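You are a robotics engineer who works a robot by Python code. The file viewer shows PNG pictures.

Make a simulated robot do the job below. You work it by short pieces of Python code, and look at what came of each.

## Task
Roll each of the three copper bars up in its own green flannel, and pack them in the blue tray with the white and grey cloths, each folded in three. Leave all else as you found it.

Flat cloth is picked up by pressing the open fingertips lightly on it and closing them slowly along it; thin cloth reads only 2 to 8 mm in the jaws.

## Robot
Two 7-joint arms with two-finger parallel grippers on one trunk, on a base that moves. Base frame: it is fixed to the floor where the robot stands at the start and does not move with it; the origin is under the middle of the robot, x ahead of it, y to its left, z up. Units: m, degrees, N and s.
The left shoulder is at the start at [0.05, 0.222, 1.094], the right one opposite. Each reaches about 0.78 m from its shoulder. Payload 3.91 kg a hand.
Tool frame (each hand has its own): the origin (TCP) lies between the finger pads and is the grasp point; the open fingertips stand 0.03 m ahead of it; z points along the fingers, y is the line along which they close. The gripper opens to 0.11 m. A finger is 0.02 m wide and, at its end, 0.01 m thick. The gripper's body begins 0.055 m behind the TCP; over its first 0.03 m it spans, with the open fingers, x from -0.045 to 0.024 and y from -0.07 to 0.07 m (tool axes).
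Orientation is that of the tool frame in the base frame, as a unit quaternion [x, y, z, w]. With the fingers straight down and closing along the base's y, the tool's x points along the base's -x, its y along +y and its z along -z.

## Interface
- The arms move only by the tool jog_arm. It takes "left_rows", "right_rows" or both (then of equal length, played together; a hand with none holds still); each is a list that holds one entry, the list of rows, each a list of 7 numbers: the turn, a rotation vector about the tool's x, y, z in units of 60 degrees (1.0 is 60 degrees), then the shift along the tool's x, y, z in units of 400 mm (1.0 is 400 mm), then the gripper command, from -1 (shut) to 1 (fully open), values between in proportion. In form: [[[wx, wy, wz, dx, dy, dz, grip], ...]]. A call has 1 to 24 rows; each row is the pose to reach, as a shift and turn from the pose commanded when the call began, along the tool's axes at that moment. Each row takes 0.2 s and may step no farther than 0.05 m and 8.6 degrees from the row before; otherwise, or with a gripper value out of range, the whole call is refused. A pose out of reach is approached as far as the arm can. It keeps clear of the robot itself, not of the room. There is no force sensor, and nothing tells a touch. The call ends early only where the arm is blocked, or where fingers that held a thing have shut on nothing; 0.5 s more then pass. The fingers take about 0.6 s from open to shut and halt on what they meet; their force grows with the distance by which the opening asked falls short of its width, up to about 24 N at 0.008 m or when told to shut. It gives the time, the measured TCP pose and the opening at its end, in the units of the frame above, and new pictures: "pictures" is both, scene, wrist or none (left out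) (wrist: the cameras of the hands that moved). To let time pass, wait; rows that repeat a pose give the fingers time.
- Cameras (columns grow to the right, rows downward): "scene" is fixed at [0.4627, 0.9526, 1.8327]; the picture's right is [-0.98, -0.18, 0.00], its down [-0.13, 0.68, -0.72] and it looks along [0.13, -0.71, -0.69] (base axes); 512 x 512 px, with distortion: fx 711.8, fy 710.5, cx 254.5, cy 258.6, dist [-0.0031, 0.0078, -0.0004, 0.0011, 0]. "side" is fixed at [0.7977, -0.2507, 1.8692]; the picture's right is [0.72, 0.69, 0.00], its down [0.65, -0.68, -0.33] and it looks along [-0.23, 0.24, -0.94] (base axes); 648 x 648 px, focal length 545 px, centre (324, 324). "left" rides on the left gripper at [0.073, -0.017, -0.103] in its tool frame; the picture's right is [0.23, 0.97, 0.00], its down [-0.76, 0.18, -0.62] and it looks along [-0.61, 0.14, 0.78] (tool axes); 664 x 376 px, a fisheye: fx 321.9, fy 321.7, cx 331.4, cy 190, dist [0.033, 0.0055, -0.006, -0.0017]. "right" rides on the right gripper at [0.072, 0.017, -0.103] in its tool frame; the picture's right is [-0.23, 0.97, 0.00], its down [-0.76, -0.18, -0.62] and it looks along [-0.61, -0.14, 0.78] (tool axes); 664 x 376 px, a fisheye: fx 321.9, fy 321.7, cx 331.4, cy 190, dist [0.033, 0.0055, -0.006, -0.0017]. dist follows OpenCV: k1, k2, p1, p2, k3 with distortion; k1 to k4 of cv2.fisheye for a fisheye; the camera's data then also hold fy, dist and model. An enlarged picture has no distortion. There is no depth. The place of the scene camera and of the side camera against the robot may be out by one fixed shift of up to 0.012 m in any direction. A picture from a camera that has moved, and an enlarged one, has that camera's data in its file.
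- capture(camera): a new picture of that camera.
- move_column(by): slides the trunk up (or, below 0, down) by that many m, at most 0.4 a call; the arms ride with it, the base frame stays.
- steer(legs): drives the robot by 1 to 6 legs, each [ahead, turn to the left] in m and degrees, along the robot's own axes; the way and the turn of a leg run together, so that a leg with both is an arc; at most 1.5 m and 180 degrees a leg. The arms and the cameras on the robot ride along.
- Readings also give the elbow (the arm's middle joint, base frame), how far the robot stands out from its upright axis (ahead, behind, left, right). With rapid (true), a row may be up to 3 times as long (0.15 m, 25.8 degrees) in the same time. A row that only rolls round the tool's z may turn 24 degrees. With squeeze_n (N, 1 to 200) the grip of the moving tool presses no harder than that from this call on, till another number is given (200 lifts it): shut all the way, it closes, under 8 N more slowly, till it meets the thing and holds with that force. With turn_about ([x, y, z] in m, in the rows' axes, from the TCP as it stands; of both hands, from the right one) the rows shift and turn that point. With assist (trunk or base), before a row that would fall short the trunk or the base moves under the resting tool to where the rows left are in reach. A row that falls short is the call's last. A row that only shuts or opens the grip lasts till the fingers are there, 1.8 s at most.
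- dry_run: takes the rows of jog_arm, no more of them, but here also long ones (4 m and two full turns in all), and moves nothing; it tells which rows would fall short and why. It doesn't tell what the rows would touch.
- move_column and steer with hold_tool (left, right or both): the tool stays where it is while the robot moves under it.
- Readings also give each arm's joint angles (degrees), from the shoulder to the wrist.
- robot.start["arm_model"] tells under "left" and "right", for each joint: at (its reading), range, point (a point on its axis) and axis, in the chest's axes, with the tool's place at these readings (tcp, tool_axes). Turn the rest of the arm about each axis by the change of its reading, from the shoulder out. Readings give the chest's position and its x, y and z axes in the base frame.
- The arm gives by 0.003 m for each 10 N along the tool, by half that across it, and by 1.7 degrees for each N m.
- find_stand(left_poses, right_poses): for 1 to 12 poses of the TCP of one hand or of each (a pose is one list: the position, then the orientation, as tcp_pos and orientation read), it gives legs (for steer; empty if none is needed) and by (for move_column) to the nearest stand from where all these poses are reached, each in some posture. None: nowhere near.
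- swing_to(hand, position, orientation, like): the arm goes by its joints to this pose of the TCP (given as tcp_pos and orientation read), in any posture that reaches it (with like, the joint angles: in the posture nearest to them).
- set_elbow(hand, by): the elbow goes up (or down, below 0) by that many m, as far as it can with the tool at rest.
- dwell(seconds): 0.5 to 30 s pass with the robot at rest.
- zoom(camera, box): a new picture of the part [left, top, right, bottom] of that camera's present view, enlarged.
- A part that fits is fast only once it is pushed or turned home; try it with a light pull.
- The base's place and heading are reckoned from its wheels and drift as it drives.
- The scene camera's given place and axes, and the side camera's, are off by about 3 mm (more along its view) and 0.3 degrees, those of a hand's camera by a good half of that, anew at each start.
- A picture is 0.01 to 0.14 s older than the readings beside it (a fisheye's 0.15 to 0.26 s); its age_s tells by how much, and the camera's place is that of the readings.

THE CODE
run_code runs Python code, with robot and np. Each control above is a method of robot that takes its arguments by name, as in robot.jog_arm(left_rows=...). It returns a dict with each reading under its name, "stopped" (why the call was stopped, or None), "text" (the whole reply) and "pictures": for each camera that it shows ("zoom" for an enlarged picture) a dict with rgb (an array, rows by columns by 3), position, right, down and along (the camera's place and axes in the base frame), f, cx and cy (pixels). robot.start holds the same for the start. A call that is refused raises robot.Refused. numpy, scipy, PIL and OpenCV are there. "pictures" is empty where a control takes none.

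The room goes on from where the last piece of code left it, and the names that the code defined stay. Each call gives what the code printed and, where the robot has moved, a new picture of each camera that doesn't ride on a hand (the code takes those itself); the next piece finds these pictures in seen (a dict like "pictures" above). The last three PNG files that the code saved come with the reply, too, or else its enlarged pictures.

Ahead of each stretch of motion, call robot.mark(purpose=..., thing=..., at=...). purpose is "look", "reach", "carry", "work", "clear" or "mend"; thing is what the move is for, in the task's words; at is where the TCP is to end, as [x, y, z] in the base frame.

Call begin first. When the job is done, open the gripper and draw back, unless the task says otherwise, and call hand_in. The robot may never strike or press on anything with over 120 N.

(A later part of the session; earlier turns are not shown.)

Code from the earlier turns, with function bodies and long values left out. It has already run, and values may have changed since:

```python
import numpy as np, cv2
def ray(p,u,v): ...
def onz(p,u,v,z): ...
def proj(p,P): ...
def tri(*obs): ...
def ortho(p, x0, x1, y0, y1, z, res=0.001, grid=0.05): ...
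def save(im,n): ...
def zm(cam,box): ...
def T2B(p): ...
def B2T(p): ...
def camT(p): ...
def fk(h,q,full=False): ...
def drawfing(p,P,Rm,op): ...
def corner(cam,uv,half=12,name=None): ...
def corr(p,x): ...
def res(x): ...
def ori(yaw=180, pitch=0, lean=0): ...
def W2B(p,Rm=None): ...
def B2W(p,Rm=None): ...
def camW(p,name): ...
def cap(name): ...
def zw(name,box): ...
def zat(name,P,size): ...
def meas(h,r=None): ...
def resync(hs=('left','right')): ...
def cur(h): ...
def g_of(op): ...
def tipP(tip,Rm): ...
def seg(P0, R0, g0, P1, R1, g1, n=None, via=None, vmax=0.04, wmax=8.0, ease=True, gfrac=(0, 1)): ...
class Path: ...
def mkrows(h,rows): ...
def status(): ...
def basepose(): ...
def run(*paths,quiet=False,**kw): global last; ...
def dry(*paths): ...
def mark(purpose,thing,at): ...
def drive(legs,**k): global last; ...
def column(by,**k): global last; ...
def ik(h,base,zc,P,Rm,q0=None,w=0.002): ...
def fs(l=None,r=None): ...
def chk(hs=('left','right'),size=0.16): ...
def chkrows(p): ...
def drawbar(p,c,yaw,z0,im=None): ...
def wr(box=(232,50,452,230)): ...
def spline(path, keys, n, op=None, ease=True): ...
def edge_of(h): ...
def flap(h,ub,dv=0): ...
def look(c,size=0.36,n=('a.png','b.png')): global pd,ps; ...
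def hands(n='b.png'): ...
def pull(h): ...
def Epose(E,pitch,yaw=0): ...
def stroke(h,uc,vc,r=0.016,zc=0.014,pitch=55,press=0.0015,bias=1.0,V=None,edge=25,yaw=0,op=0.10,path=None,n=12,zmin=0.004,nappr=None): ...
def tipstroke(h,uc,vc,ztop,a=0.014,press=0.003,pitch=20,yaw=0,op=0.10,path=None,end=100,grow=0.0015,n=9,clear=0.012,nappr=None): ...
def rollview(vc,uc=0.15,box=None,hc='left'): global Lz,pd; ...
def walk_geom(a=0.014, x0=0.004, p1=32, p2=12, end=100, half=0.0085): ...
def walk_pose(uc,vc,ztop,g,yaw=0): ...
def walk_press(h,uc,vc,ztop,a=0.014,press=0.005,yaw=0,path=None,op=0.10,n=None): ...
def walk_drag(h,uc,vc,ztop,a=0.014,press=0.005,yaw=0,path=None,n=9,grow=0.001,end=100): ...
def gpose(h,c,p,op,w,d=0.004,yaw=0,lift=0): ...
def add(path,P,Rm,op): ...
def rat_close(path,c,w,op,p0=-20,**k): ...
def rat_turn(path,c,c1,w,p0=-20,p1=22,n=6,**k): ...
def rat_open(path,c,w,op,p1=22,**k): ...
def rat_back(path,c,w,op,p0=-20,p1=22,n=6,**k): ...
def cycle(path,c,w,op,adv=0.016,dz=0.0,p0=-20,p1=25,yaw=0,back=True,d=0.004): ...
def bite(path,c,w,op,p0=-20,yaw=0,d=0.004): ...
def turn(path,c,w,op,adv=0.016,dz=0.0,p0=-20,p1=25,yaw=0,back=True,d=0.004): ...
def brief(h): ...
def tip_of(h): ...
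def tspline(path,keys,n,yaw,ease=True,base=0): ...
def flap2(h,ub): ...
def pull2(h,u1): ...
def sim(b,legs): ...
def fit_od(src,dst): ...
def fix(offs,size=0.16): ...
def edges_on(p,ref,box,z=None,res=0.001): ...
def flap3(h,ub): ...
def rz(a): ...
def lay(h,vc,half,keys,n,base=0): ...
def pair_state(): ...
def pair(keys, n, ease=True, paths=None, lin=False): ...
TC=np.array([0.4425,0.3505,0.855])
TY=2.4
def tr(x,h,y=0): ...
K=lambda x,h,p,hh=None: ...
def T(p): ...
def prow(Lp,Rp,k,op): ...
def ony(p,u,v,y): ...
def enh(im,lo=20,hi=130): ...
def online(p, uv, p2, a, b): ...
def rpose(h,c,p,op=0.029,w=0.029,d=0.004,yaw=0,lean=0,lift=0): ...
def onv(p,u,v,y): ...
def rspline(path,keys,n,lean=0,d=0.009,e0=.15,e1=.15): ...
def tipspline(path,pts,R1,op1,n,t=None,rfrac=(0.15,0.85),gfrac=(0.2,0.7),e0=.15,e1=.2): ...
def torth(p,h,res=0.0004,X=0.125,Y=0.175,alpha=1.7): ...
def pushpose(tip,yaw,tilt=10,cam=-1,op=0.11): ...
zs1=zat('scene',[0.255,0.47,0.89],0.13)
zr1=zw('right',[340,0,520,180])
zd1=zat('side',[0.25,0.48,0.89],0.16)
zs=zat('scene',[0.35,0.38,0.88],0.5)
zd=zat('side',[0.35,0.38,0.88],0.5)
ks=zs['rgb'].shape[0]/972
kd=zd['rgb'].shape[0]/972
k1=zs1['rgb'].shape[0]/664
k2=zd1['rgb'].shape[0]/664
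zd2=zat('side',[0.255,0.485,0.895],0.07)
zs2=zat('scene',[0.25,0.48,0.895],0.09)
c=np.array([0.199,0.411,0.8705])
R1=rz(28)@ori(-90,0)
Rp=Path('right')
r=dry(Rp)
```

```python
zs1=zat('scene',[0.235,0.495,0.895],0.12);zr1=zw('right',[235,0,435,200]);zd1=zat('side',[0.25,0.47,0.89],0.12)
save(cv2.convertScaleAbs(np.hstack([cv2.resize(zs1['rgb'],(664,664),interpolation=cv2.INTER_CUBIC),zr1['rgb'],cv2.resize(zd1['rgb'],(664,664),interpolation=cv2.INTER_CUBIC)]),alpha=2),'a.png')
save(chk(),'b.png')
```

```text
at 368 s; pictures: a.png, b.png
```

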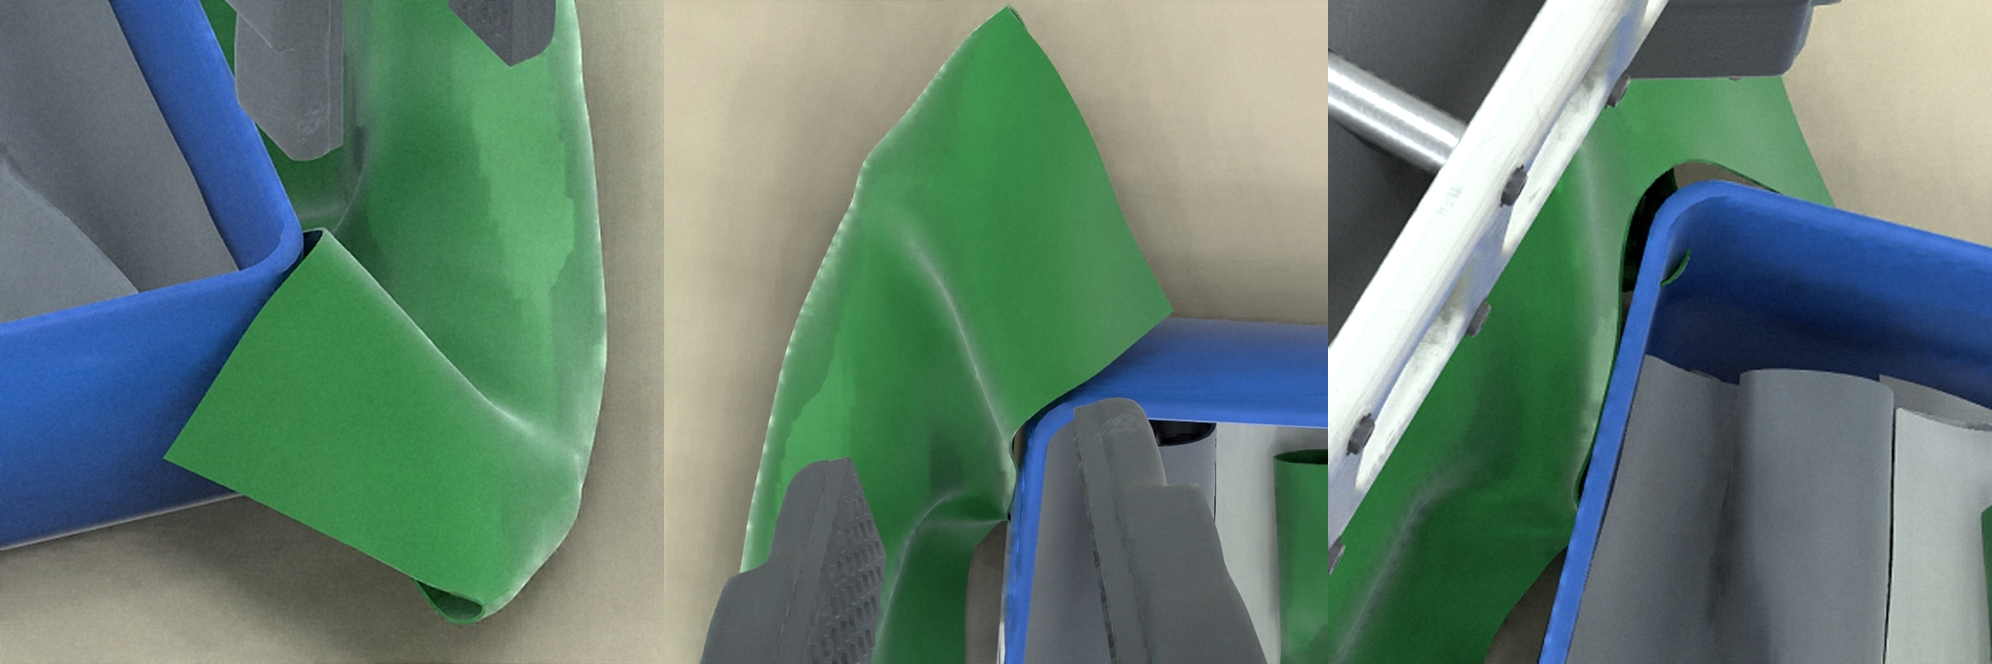

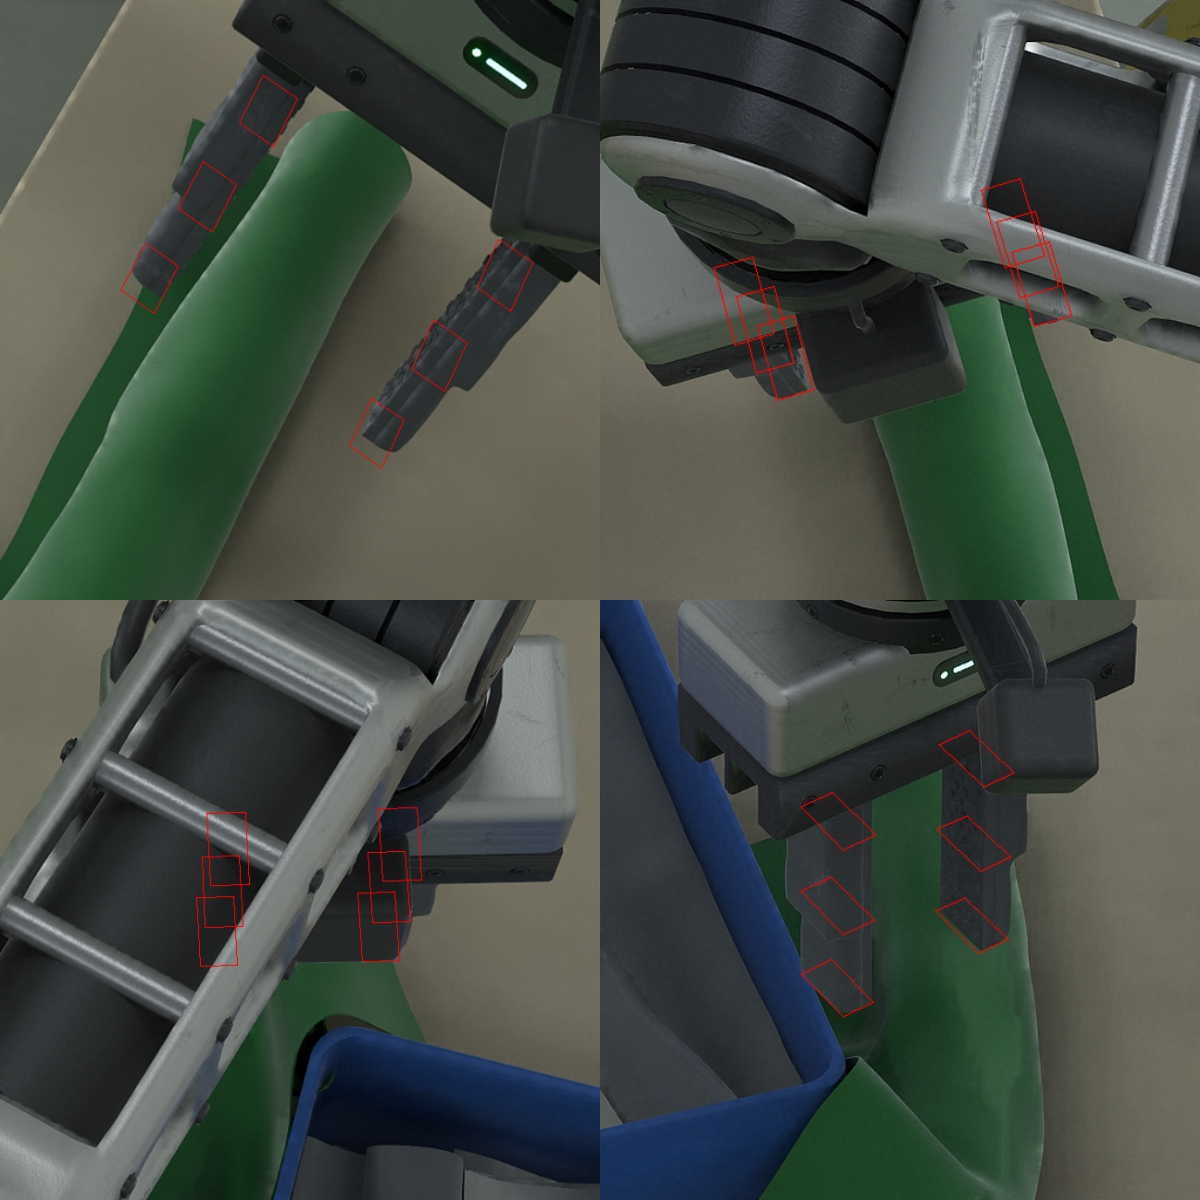

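```python
k1=zs1['rgb'].shape[0]/664;k2=zd1['rgb'].shape[0]/664
for nm,a,b_ in [('peak',(322,229),(1010-664,437)),('ridge end',(500,412),(905-664,240)),('corner',(165,458),(1173-664,311)),('roll end',(470,622),(1008-664,7))]:
    X,e=tri((zs1,a[0]*k1,a[1]*k1),(zr1,*b_));print(nm,X.round(4),np.round(e,4))
print('peak2',tri((zs1,322*k1,229*k1),(zd1,(1655-1328)*k2,178*k2)))
print('entry',tri((zr1,1008-664,520),(zd1,(1578-1328)*k2,510*k2)))
for z in(0.86,0.87,0.88,0.89,0.90): print(z,onz(zd1,(1687-1328)*k2,255*k2,z).round(4),onz(zr1,1008-664,520,z).round(4))
```

```text
peak [0.2358 0.481  0.9083] [0.0005 0.0005]
ridge end [0.2055 0.509  0.8859] [0.001 0.001]
corner [0.2678 0.5079 0.8794] [0.0001 0.0001]
roll end [0.2162 0.554  0.8795] [0.0013 0.0013]
peak2 (array([0.2373, 0.4879, 0.9156]), [0.0001998518106092037, 0.00019985181060921042])
entry (array([0.2481, 0.439 , 0.8707]), [0.00028448311449536423, 0.00028448311449539535])
0.86 [0.2449 0.4961 0.86  ] [0.2498 0.4327 0.86  ]
0.87 [0.2455 0.4927 0.87  ] [0.2479 0.4385 0.87  ]
0.88 [0.2462 0.4894 0.88  ] [0.2461 0.4444 0.88  ]
0.89 [0.2469 0.486  0.89  ] [0.2442 0.4502 0.89  ]
0.9 [0.2476 0.4826 0.9   ] [0.2423 0.456  0.9   ]
at 368 s; pictures: none, as the robot has not moved
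```

```python
R1=rz(45)@ori(-90,0);tp=np.array([0.2222,0.4935,0.8865])
Rp=Path('right');tipspline(Rp,[tp+[0,0,0.035],tp],R1,0.034,7,rfrac=(0,0.6),e1=0.35)
for o in(0.024,0.014,0.004,0): add(Rp,Rp.P,Rp.R,o)
print(chkrows(Rp));r=dry(Rp)
if 'every row' in r['text']:
    mark('mend','green flannel of roll A, caught on the tray',Rp.P);run(Rp);look([0.23,0.47,0.89],0.26);save(cv2.convertScaleAbs(zw('right',[215,0,465,250])['rgb'],alpha=1.8),'b.png')
```

```text
(np.float64(0.014), np.float64(7.3))
dry 11 rows: every row is in reach
left tcp [0.11   0.866  0.9496] err mm [-0.4 -0.2 -0.8] deg 0.4 open 0.0595 q [105  95 -99 119 -66 107 -60]
right tcp [0.223  0.4939 0.9166] err mm [0.8 0.4 0.1] deg 0.2 open 0.0059 q [ 107   15 -105  108  -78   75  -45]
t 375.9 base [-0.1331  0.4888  1.0297] chest z 1.0966
at 376 s; pictures: scene, side, a.png, b.png
```

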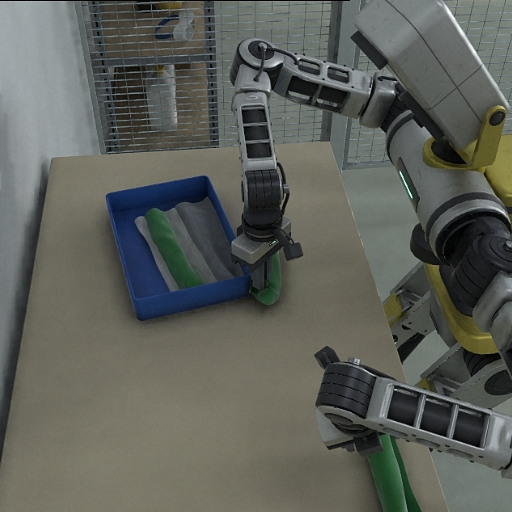

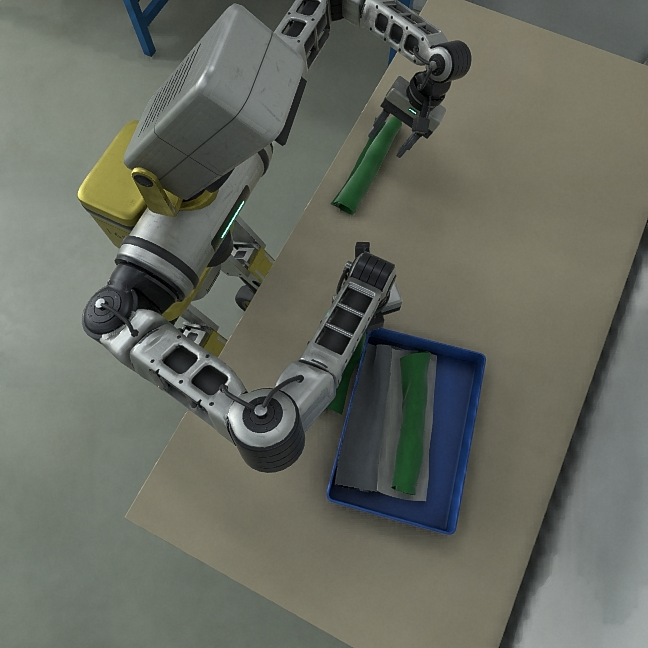

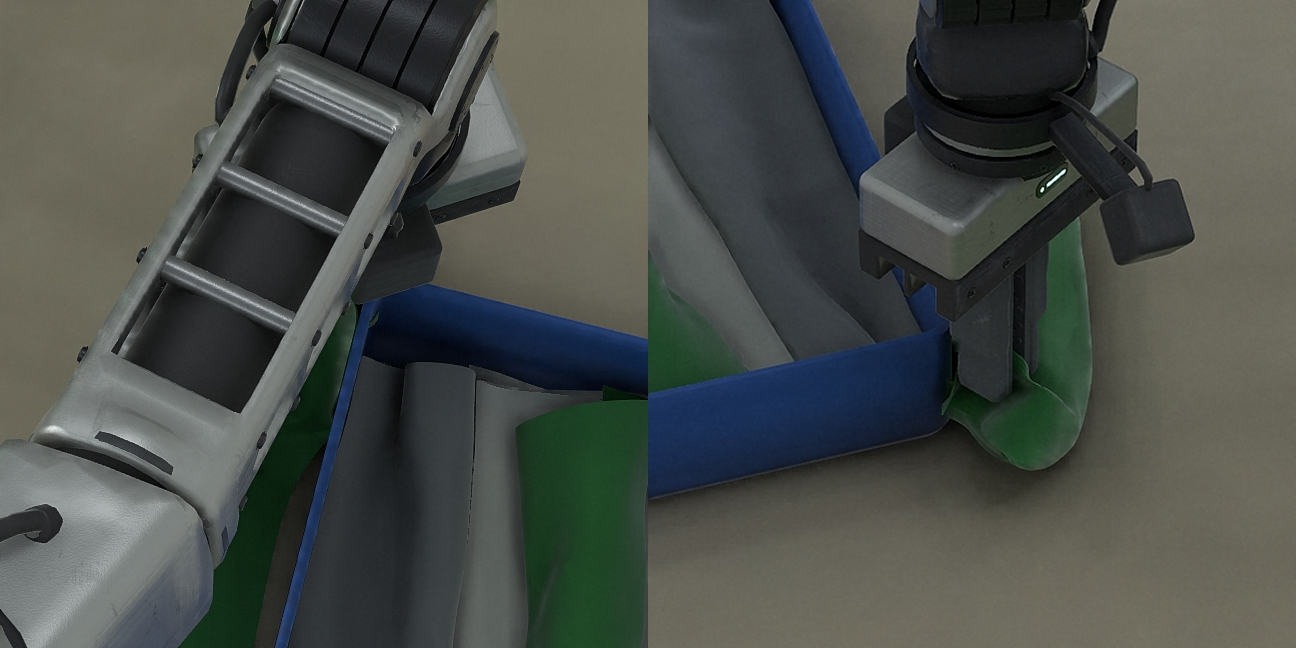

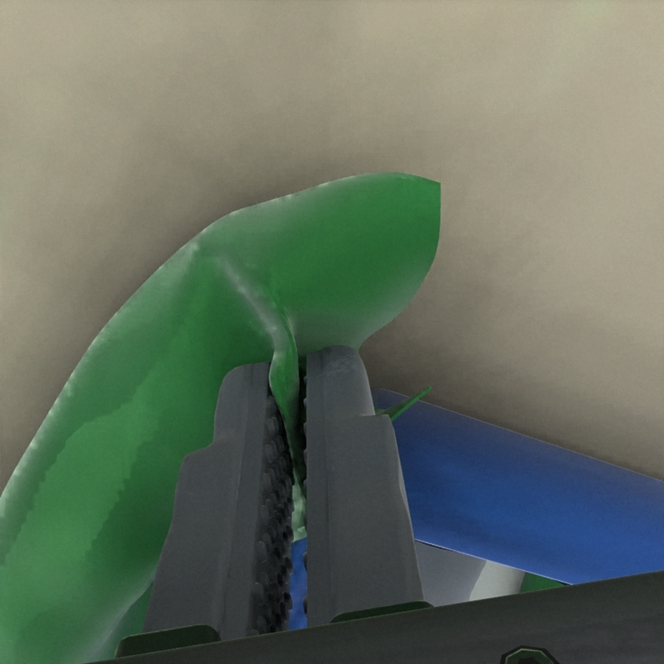

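```python
Rp=Path('right');tipspline(Rp,[[0.225,0.487,0.906],[0.233,0.476,0.922],[0.242,0.467,0.94]],Rp.R,0,9,e1=0.25)
r=dry(Rp)
if 'every row' in r['text']:
    mark('mend','green flannel of roll A, caught on the tray',Rp.P);run(Rp);look([0.24,0.45,0.89],0.30);save(cv2.convertScaleAbs(zw('right',[195,0,475,280])['rgb'],alpha=1.8),'b.png')
```

```text
dry 9 rows: every row is in reach
left tcp [0.11   0.8661 0.9496] err mm [-0.4 -0.1 -0.8] deg 0.4 open 0.0595 q [105  95 -99 119 -66 107 -60]
right tcp [0.243  0.468  0.9696] err mm [ 1.   1.  -0.4] deg 0.3 open 0.0022 q [ 111   20 -101  106  -72   82  -52]
t 378.2 base [-0.133   0.4889  1.0297] chest z 1.0966
at 378 s; pictures: scene, side, a.png, b.png
```

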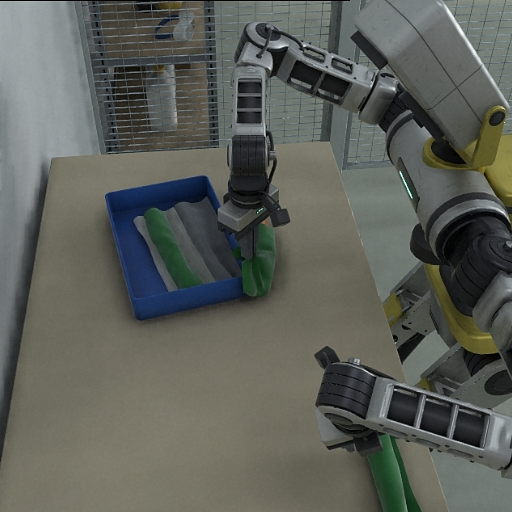

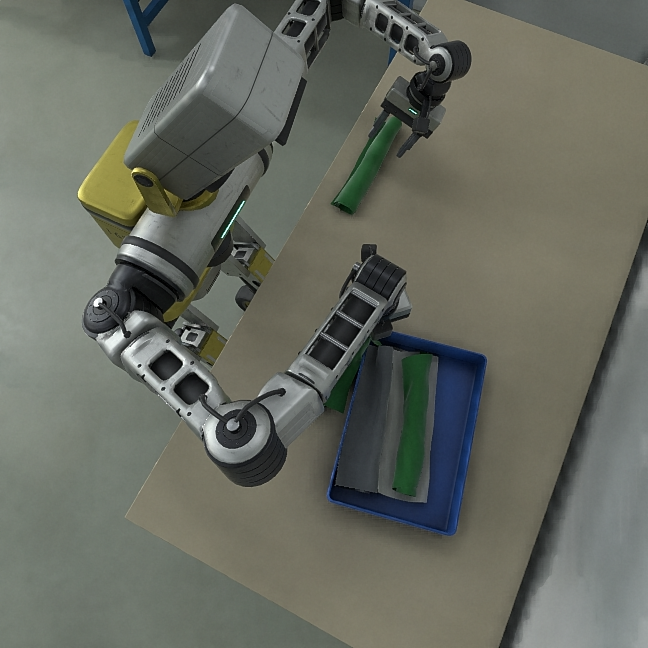

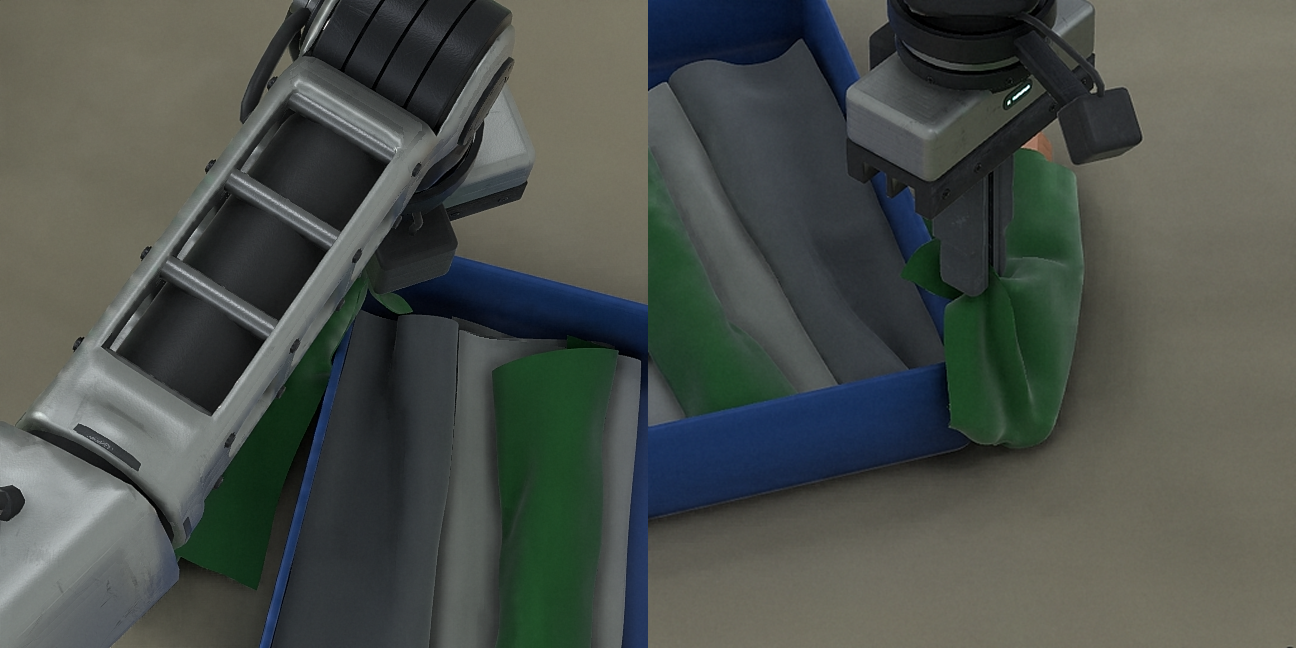

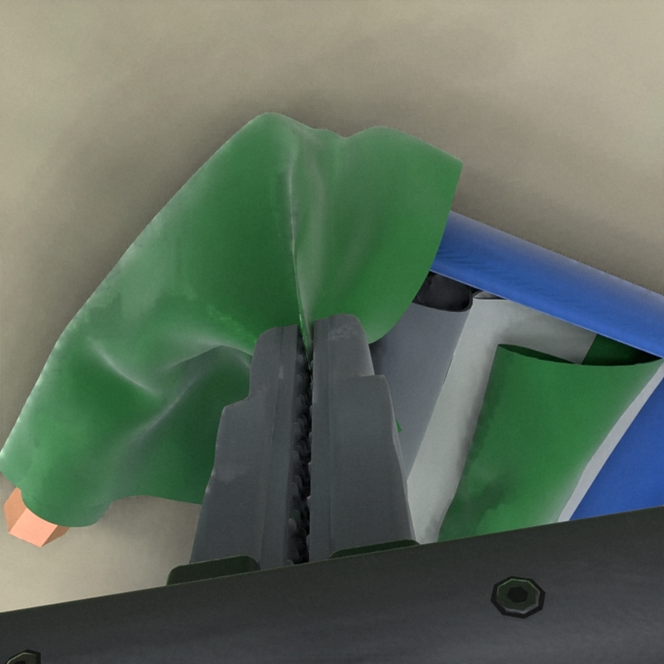

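```python
zd1=zat('side',[0.25,0.445,0.895],0.11);zs1=zat('scene',[0.245,0.47,0.905],0.13)
save(cv2.convertScaleAbs(np.hstack([cv2.resize(zd1['rgb'],(900,900),interpolation=cv2.INTER_CUBIC),cv2.resize(zs1['rgb'],(900,900),interpolation=cv2.INTER_CUBIC)]),alpha=2.3),'a.png')
```

```text
at 378 s; pictures: a.png
```

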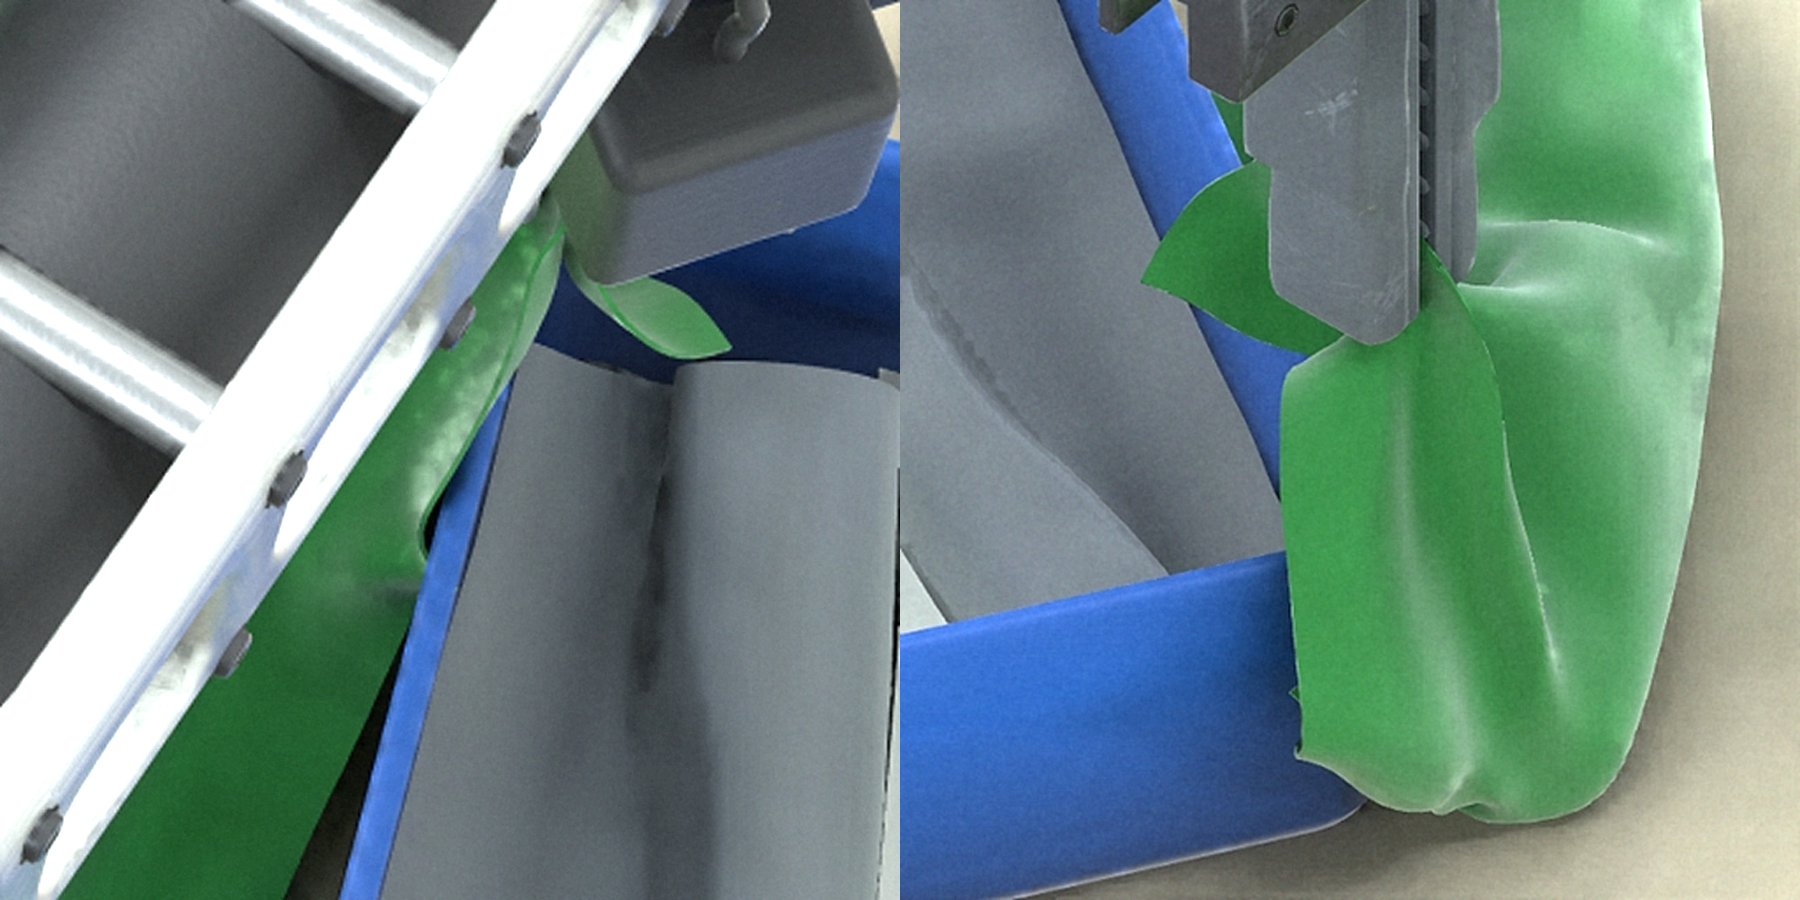

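```python
Rp=Path('right');tipspline(Rp,[[0.230,0.473,0.944],[0.212,0.481,0.942]],rz(25)@ori(-90,0),0,7,rfrac=(0,1),e1=0.25)
r=dry(Rp)
if 'every row' in r['text']:
    mark('mend','green flannel of roll A, caught on the tray',Rp.P);run(Rp)
    zd1=zat('side',[0.25,0.46,0.895],0.15);zs1=zat('scene',[0.24,0.47,0.90],0.16)
    save(cv2.convertScaleAbs(np.hstack([cv2.resize(zd1['rgb'],(900,900),interpolation=cv2.INTER_CUBIC),cv2.resize(zs1['rgb'],(900,900),interpolation=cv2.INTER_CUBIC)]),alpha=2.3),'a.png')
    save(cv2.convertScaleAbs(zw('right',[195,0,475,280])['rgb'],alpha=1.8),'b.png')
```

```text
dry 7 rows: every row is in reach
left tcp [0.1101 0.866  0.9495] err mm [-0.3 -0.3 -0.9] deg 0.5 open 0.0595 q [105  95 -99 119 -66 107 -60]
right tcp [0.2134 0.4809 0.9721] err mm [ 1.4 -0.1  0.1] deg 0.4 open 0.0022 q [ 114   18 -102  110  -69   79  -26]
t 379.9 base [-0.1331  0.4888  1.0297] chest z 1.098
at 380 s; pictures: scene, side, a.png, b.png
```

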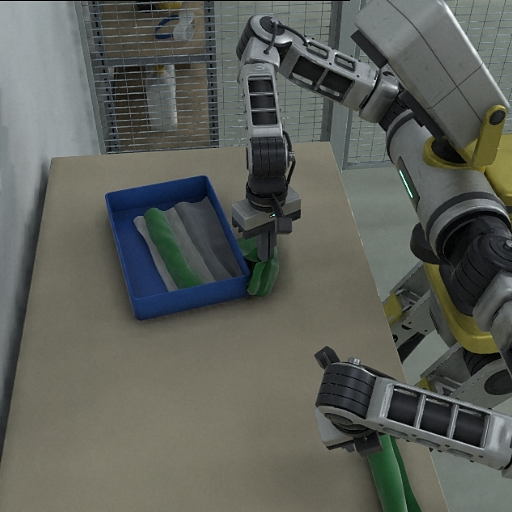

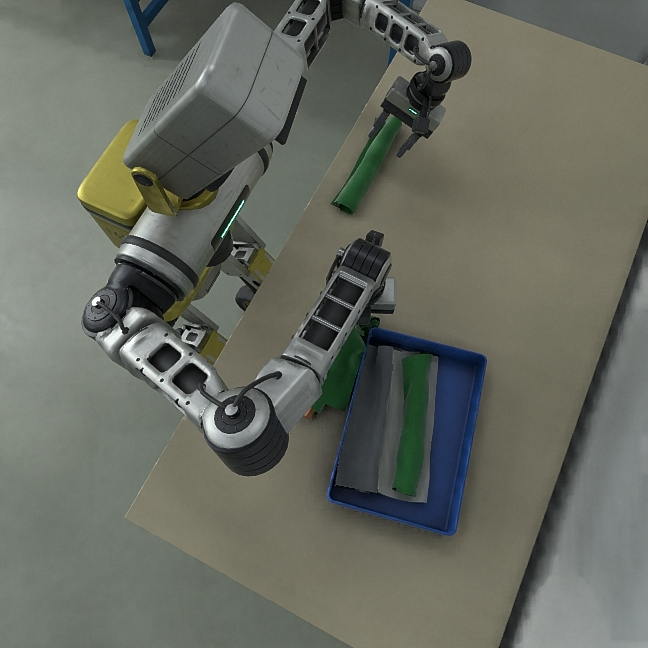

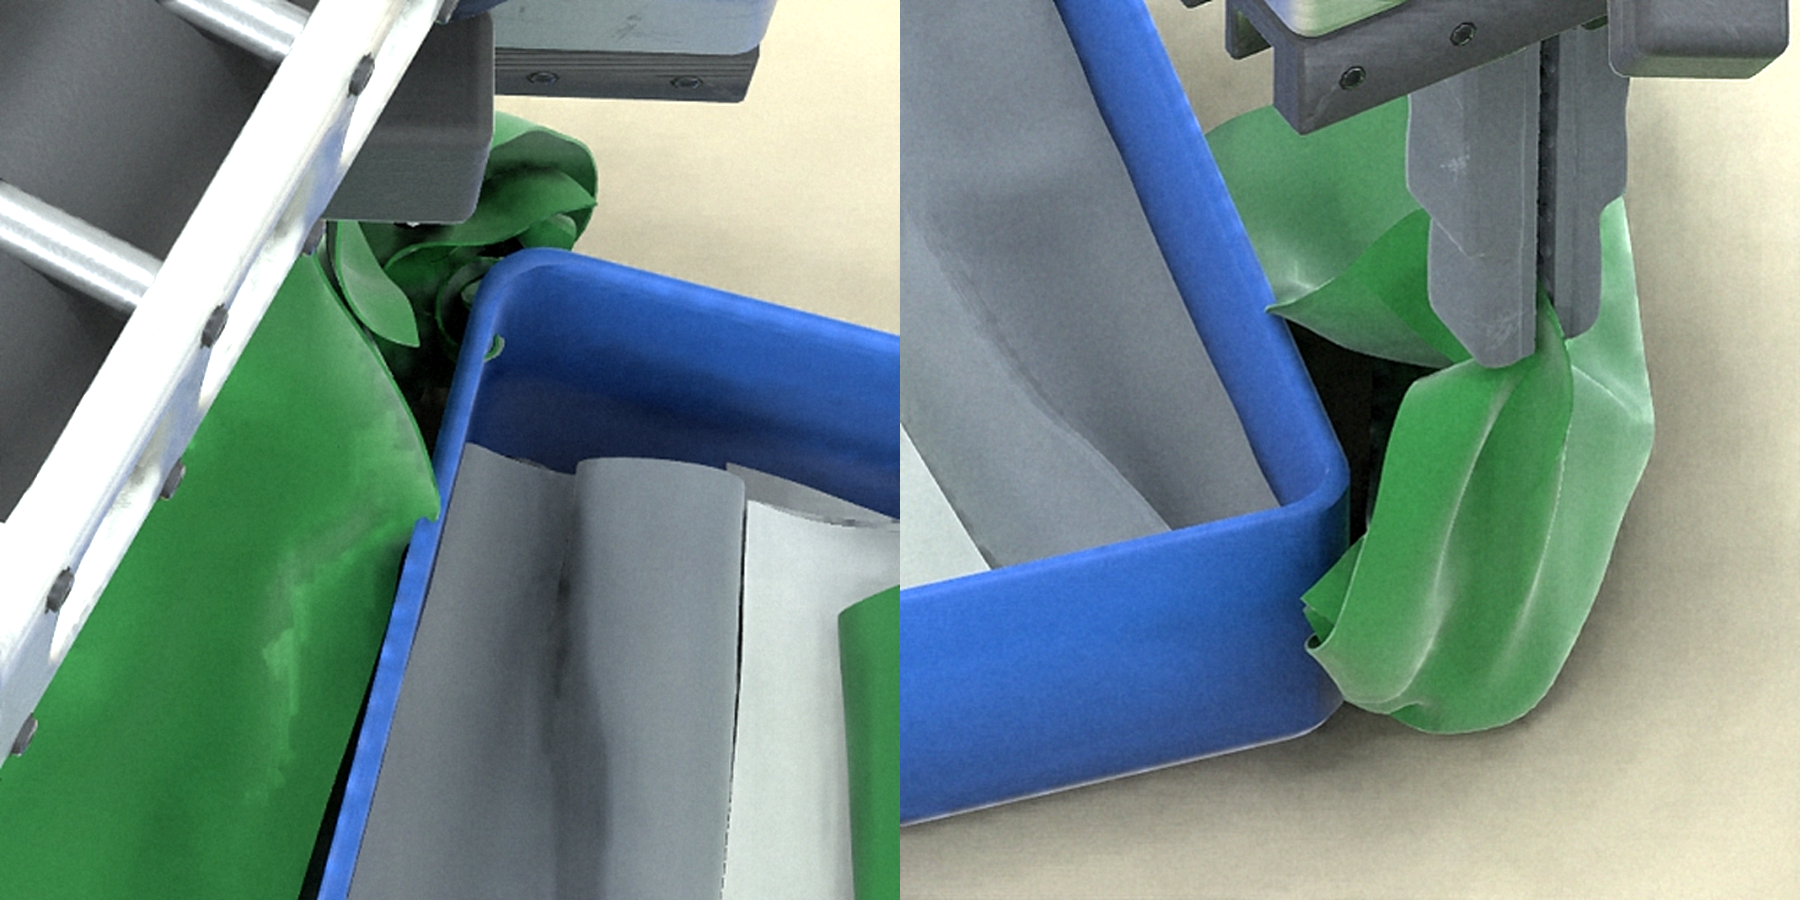

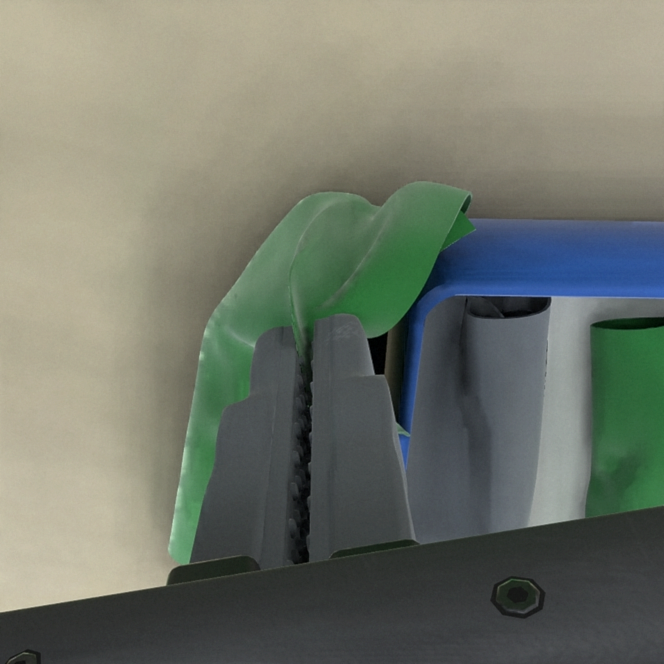

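```python
def snaglook(c=(0.25,0.46,0.895),sz=0.15):
    global zd1,zs1,zr1
    zd1=zat('side',c,sz);zs1=zat('scene',np.array(c)+[-0.01,0.01,0.005],sz+0.01);zr1=zw('right',[195,0,475,280])
    save(cv2.convertScaleAbs(np.hstack([cv2.resize(zd1['rgb'],(900,900),interpolation=cv2.INTER_CUBIC),cv2.resize(zs1['rgb'],(900,900),interpolation=cv2.INTER_CUBIC)]),alpha=2.3),'a.png')
    save(cv2.convertScaleAbs(zr1['rgb'],alpha=1.8),'b.png')
Rp=Path('right');tipspline(Rp,[[0.217,0.475,0.956],[0.215,0.473,0.967]],Rp.R,0,5,e1=0.3)
r=dry(Rp)
if 'every row' in r['text']:
    mark('mend','green flannel of roll A, caught on the tray',Rp.P);run(Rp);snaglook()
```

```text
dry 5 rows: every row is in reach
left tcp [0.1101 0.8661 0.9495] err mm [-0.3 -0.2 -0.9] deg 0.4 open 0.0595 q [105  95 -99 119 -66 107 -60]
right tcp [0.2163 0.4736 0.997 ] err mm [1.3 0.6 0. ] deg 0.4 open 0.0022 q [ 116   20 -100  109  -67   82  -28]
t 381.1 base [-0.1331  0.4888  1.0297] chest z 1.098
at 381 s; pictures: scene, side, a.png, b.png
```

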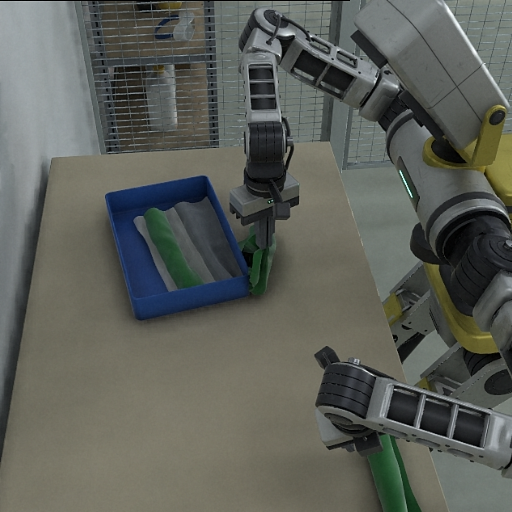

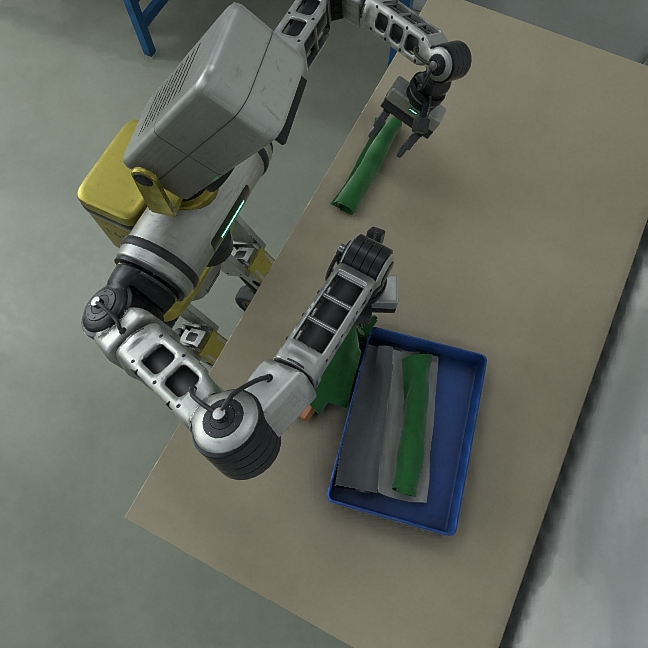

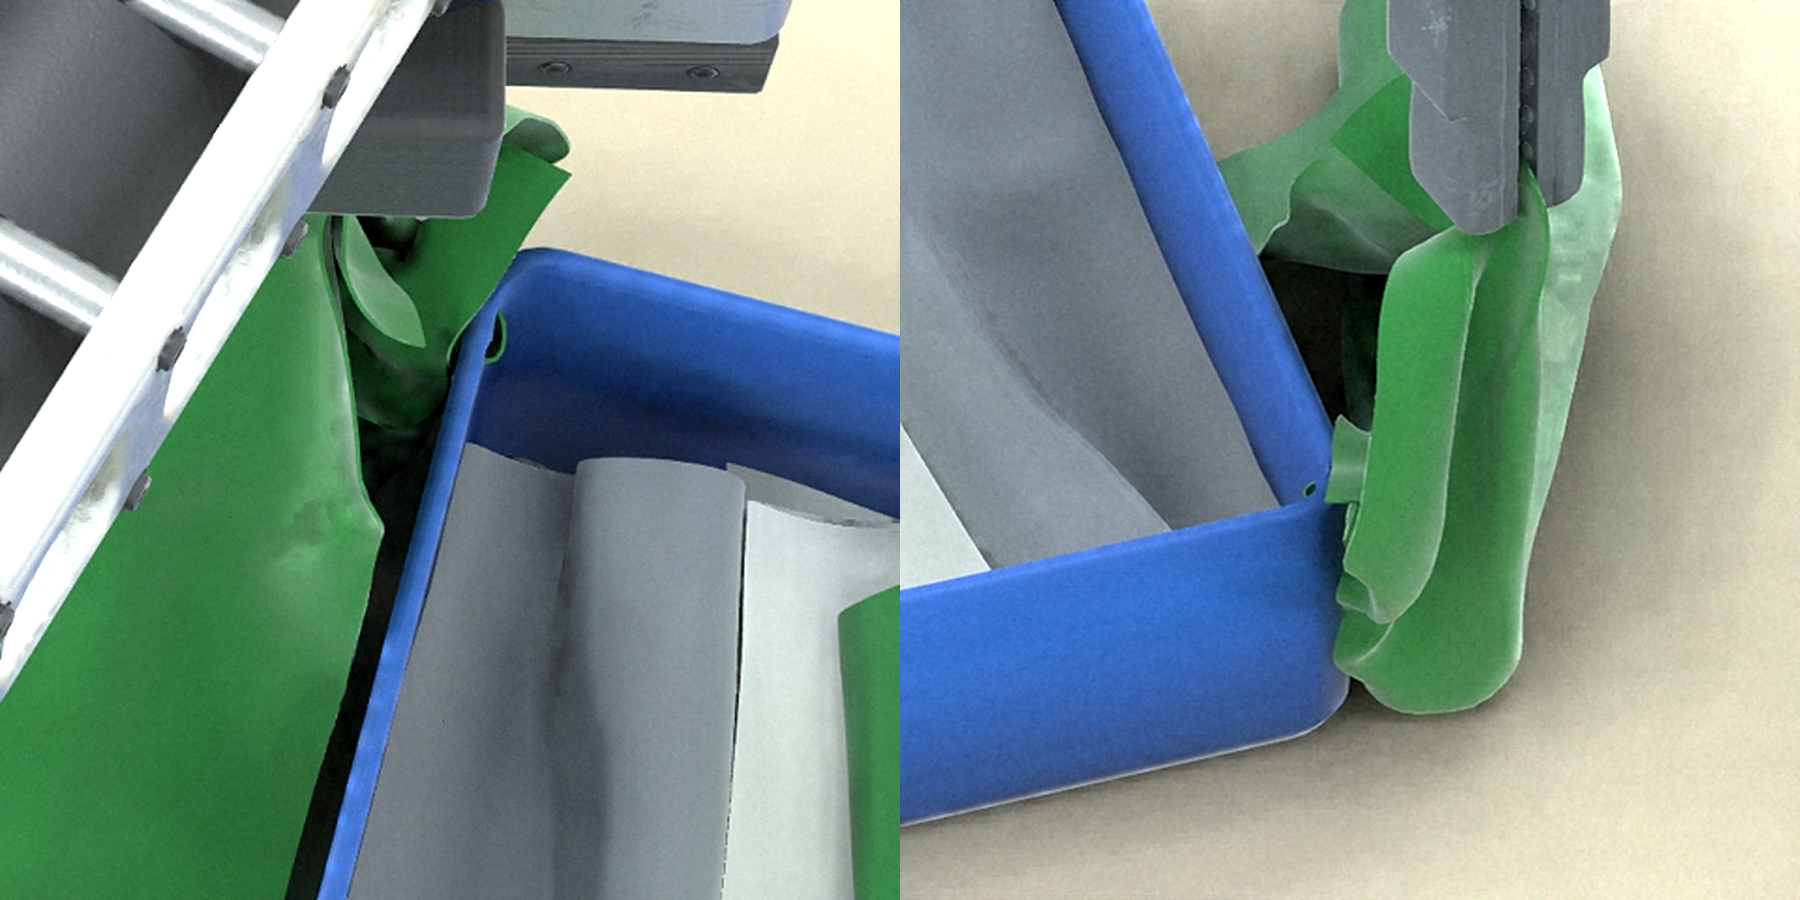

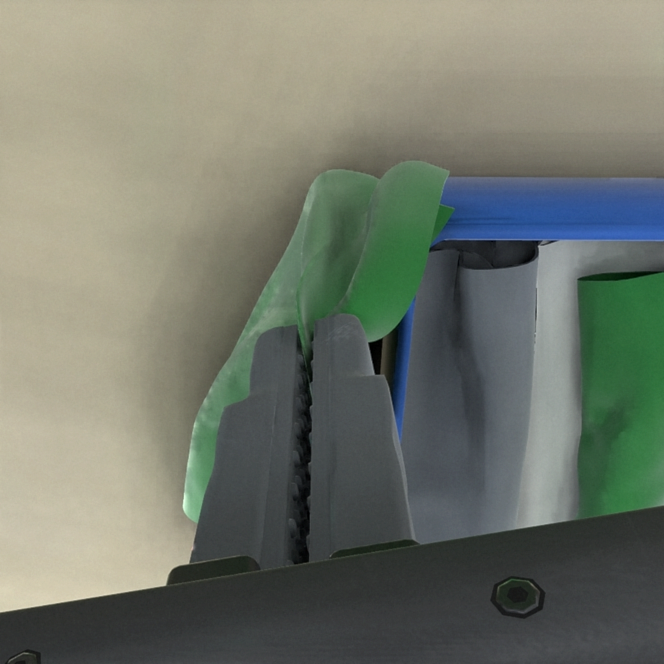

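```python
Rp=Path('right');tipspline(Rp,[[0.217,0.474,0.977],[0.219,0.475,0.987]],Rp.R,0,5,e1=0.3)
r=dry(Rp)
if 'every row' in r['text']:
    mark('mend','green flannel of roll A, caught on the tray',Rp.P);run(Rp);snaglook()
    save(cv2.convertScaleAbs(cv2.resize(zat('side',[0.22,0.36,0.88],0.3)['rgb'],(800,800)),alpha=1.8),'c.png')
```

```text
dry 5 rows: every row is in reach
left tcp [0.1101 0.8661 0.9496] err mm [-0.3 -0.2 -0.8] deg 0.4 open 0.0595 q [105  95 -99 119 -66 107 -60]
right tcp [0.2201 0.4757 1.0169] err mm [ 1.1  0.7 -0.1] deg 0.4 open 0.0022 q [118  19 -98 107 -64  84 -30]
t 382.5 base [-0.133   0.4889  1.0297] chest z 1.098
at 384 s; pictures: scene, side, a.png, b.png, c.png
```

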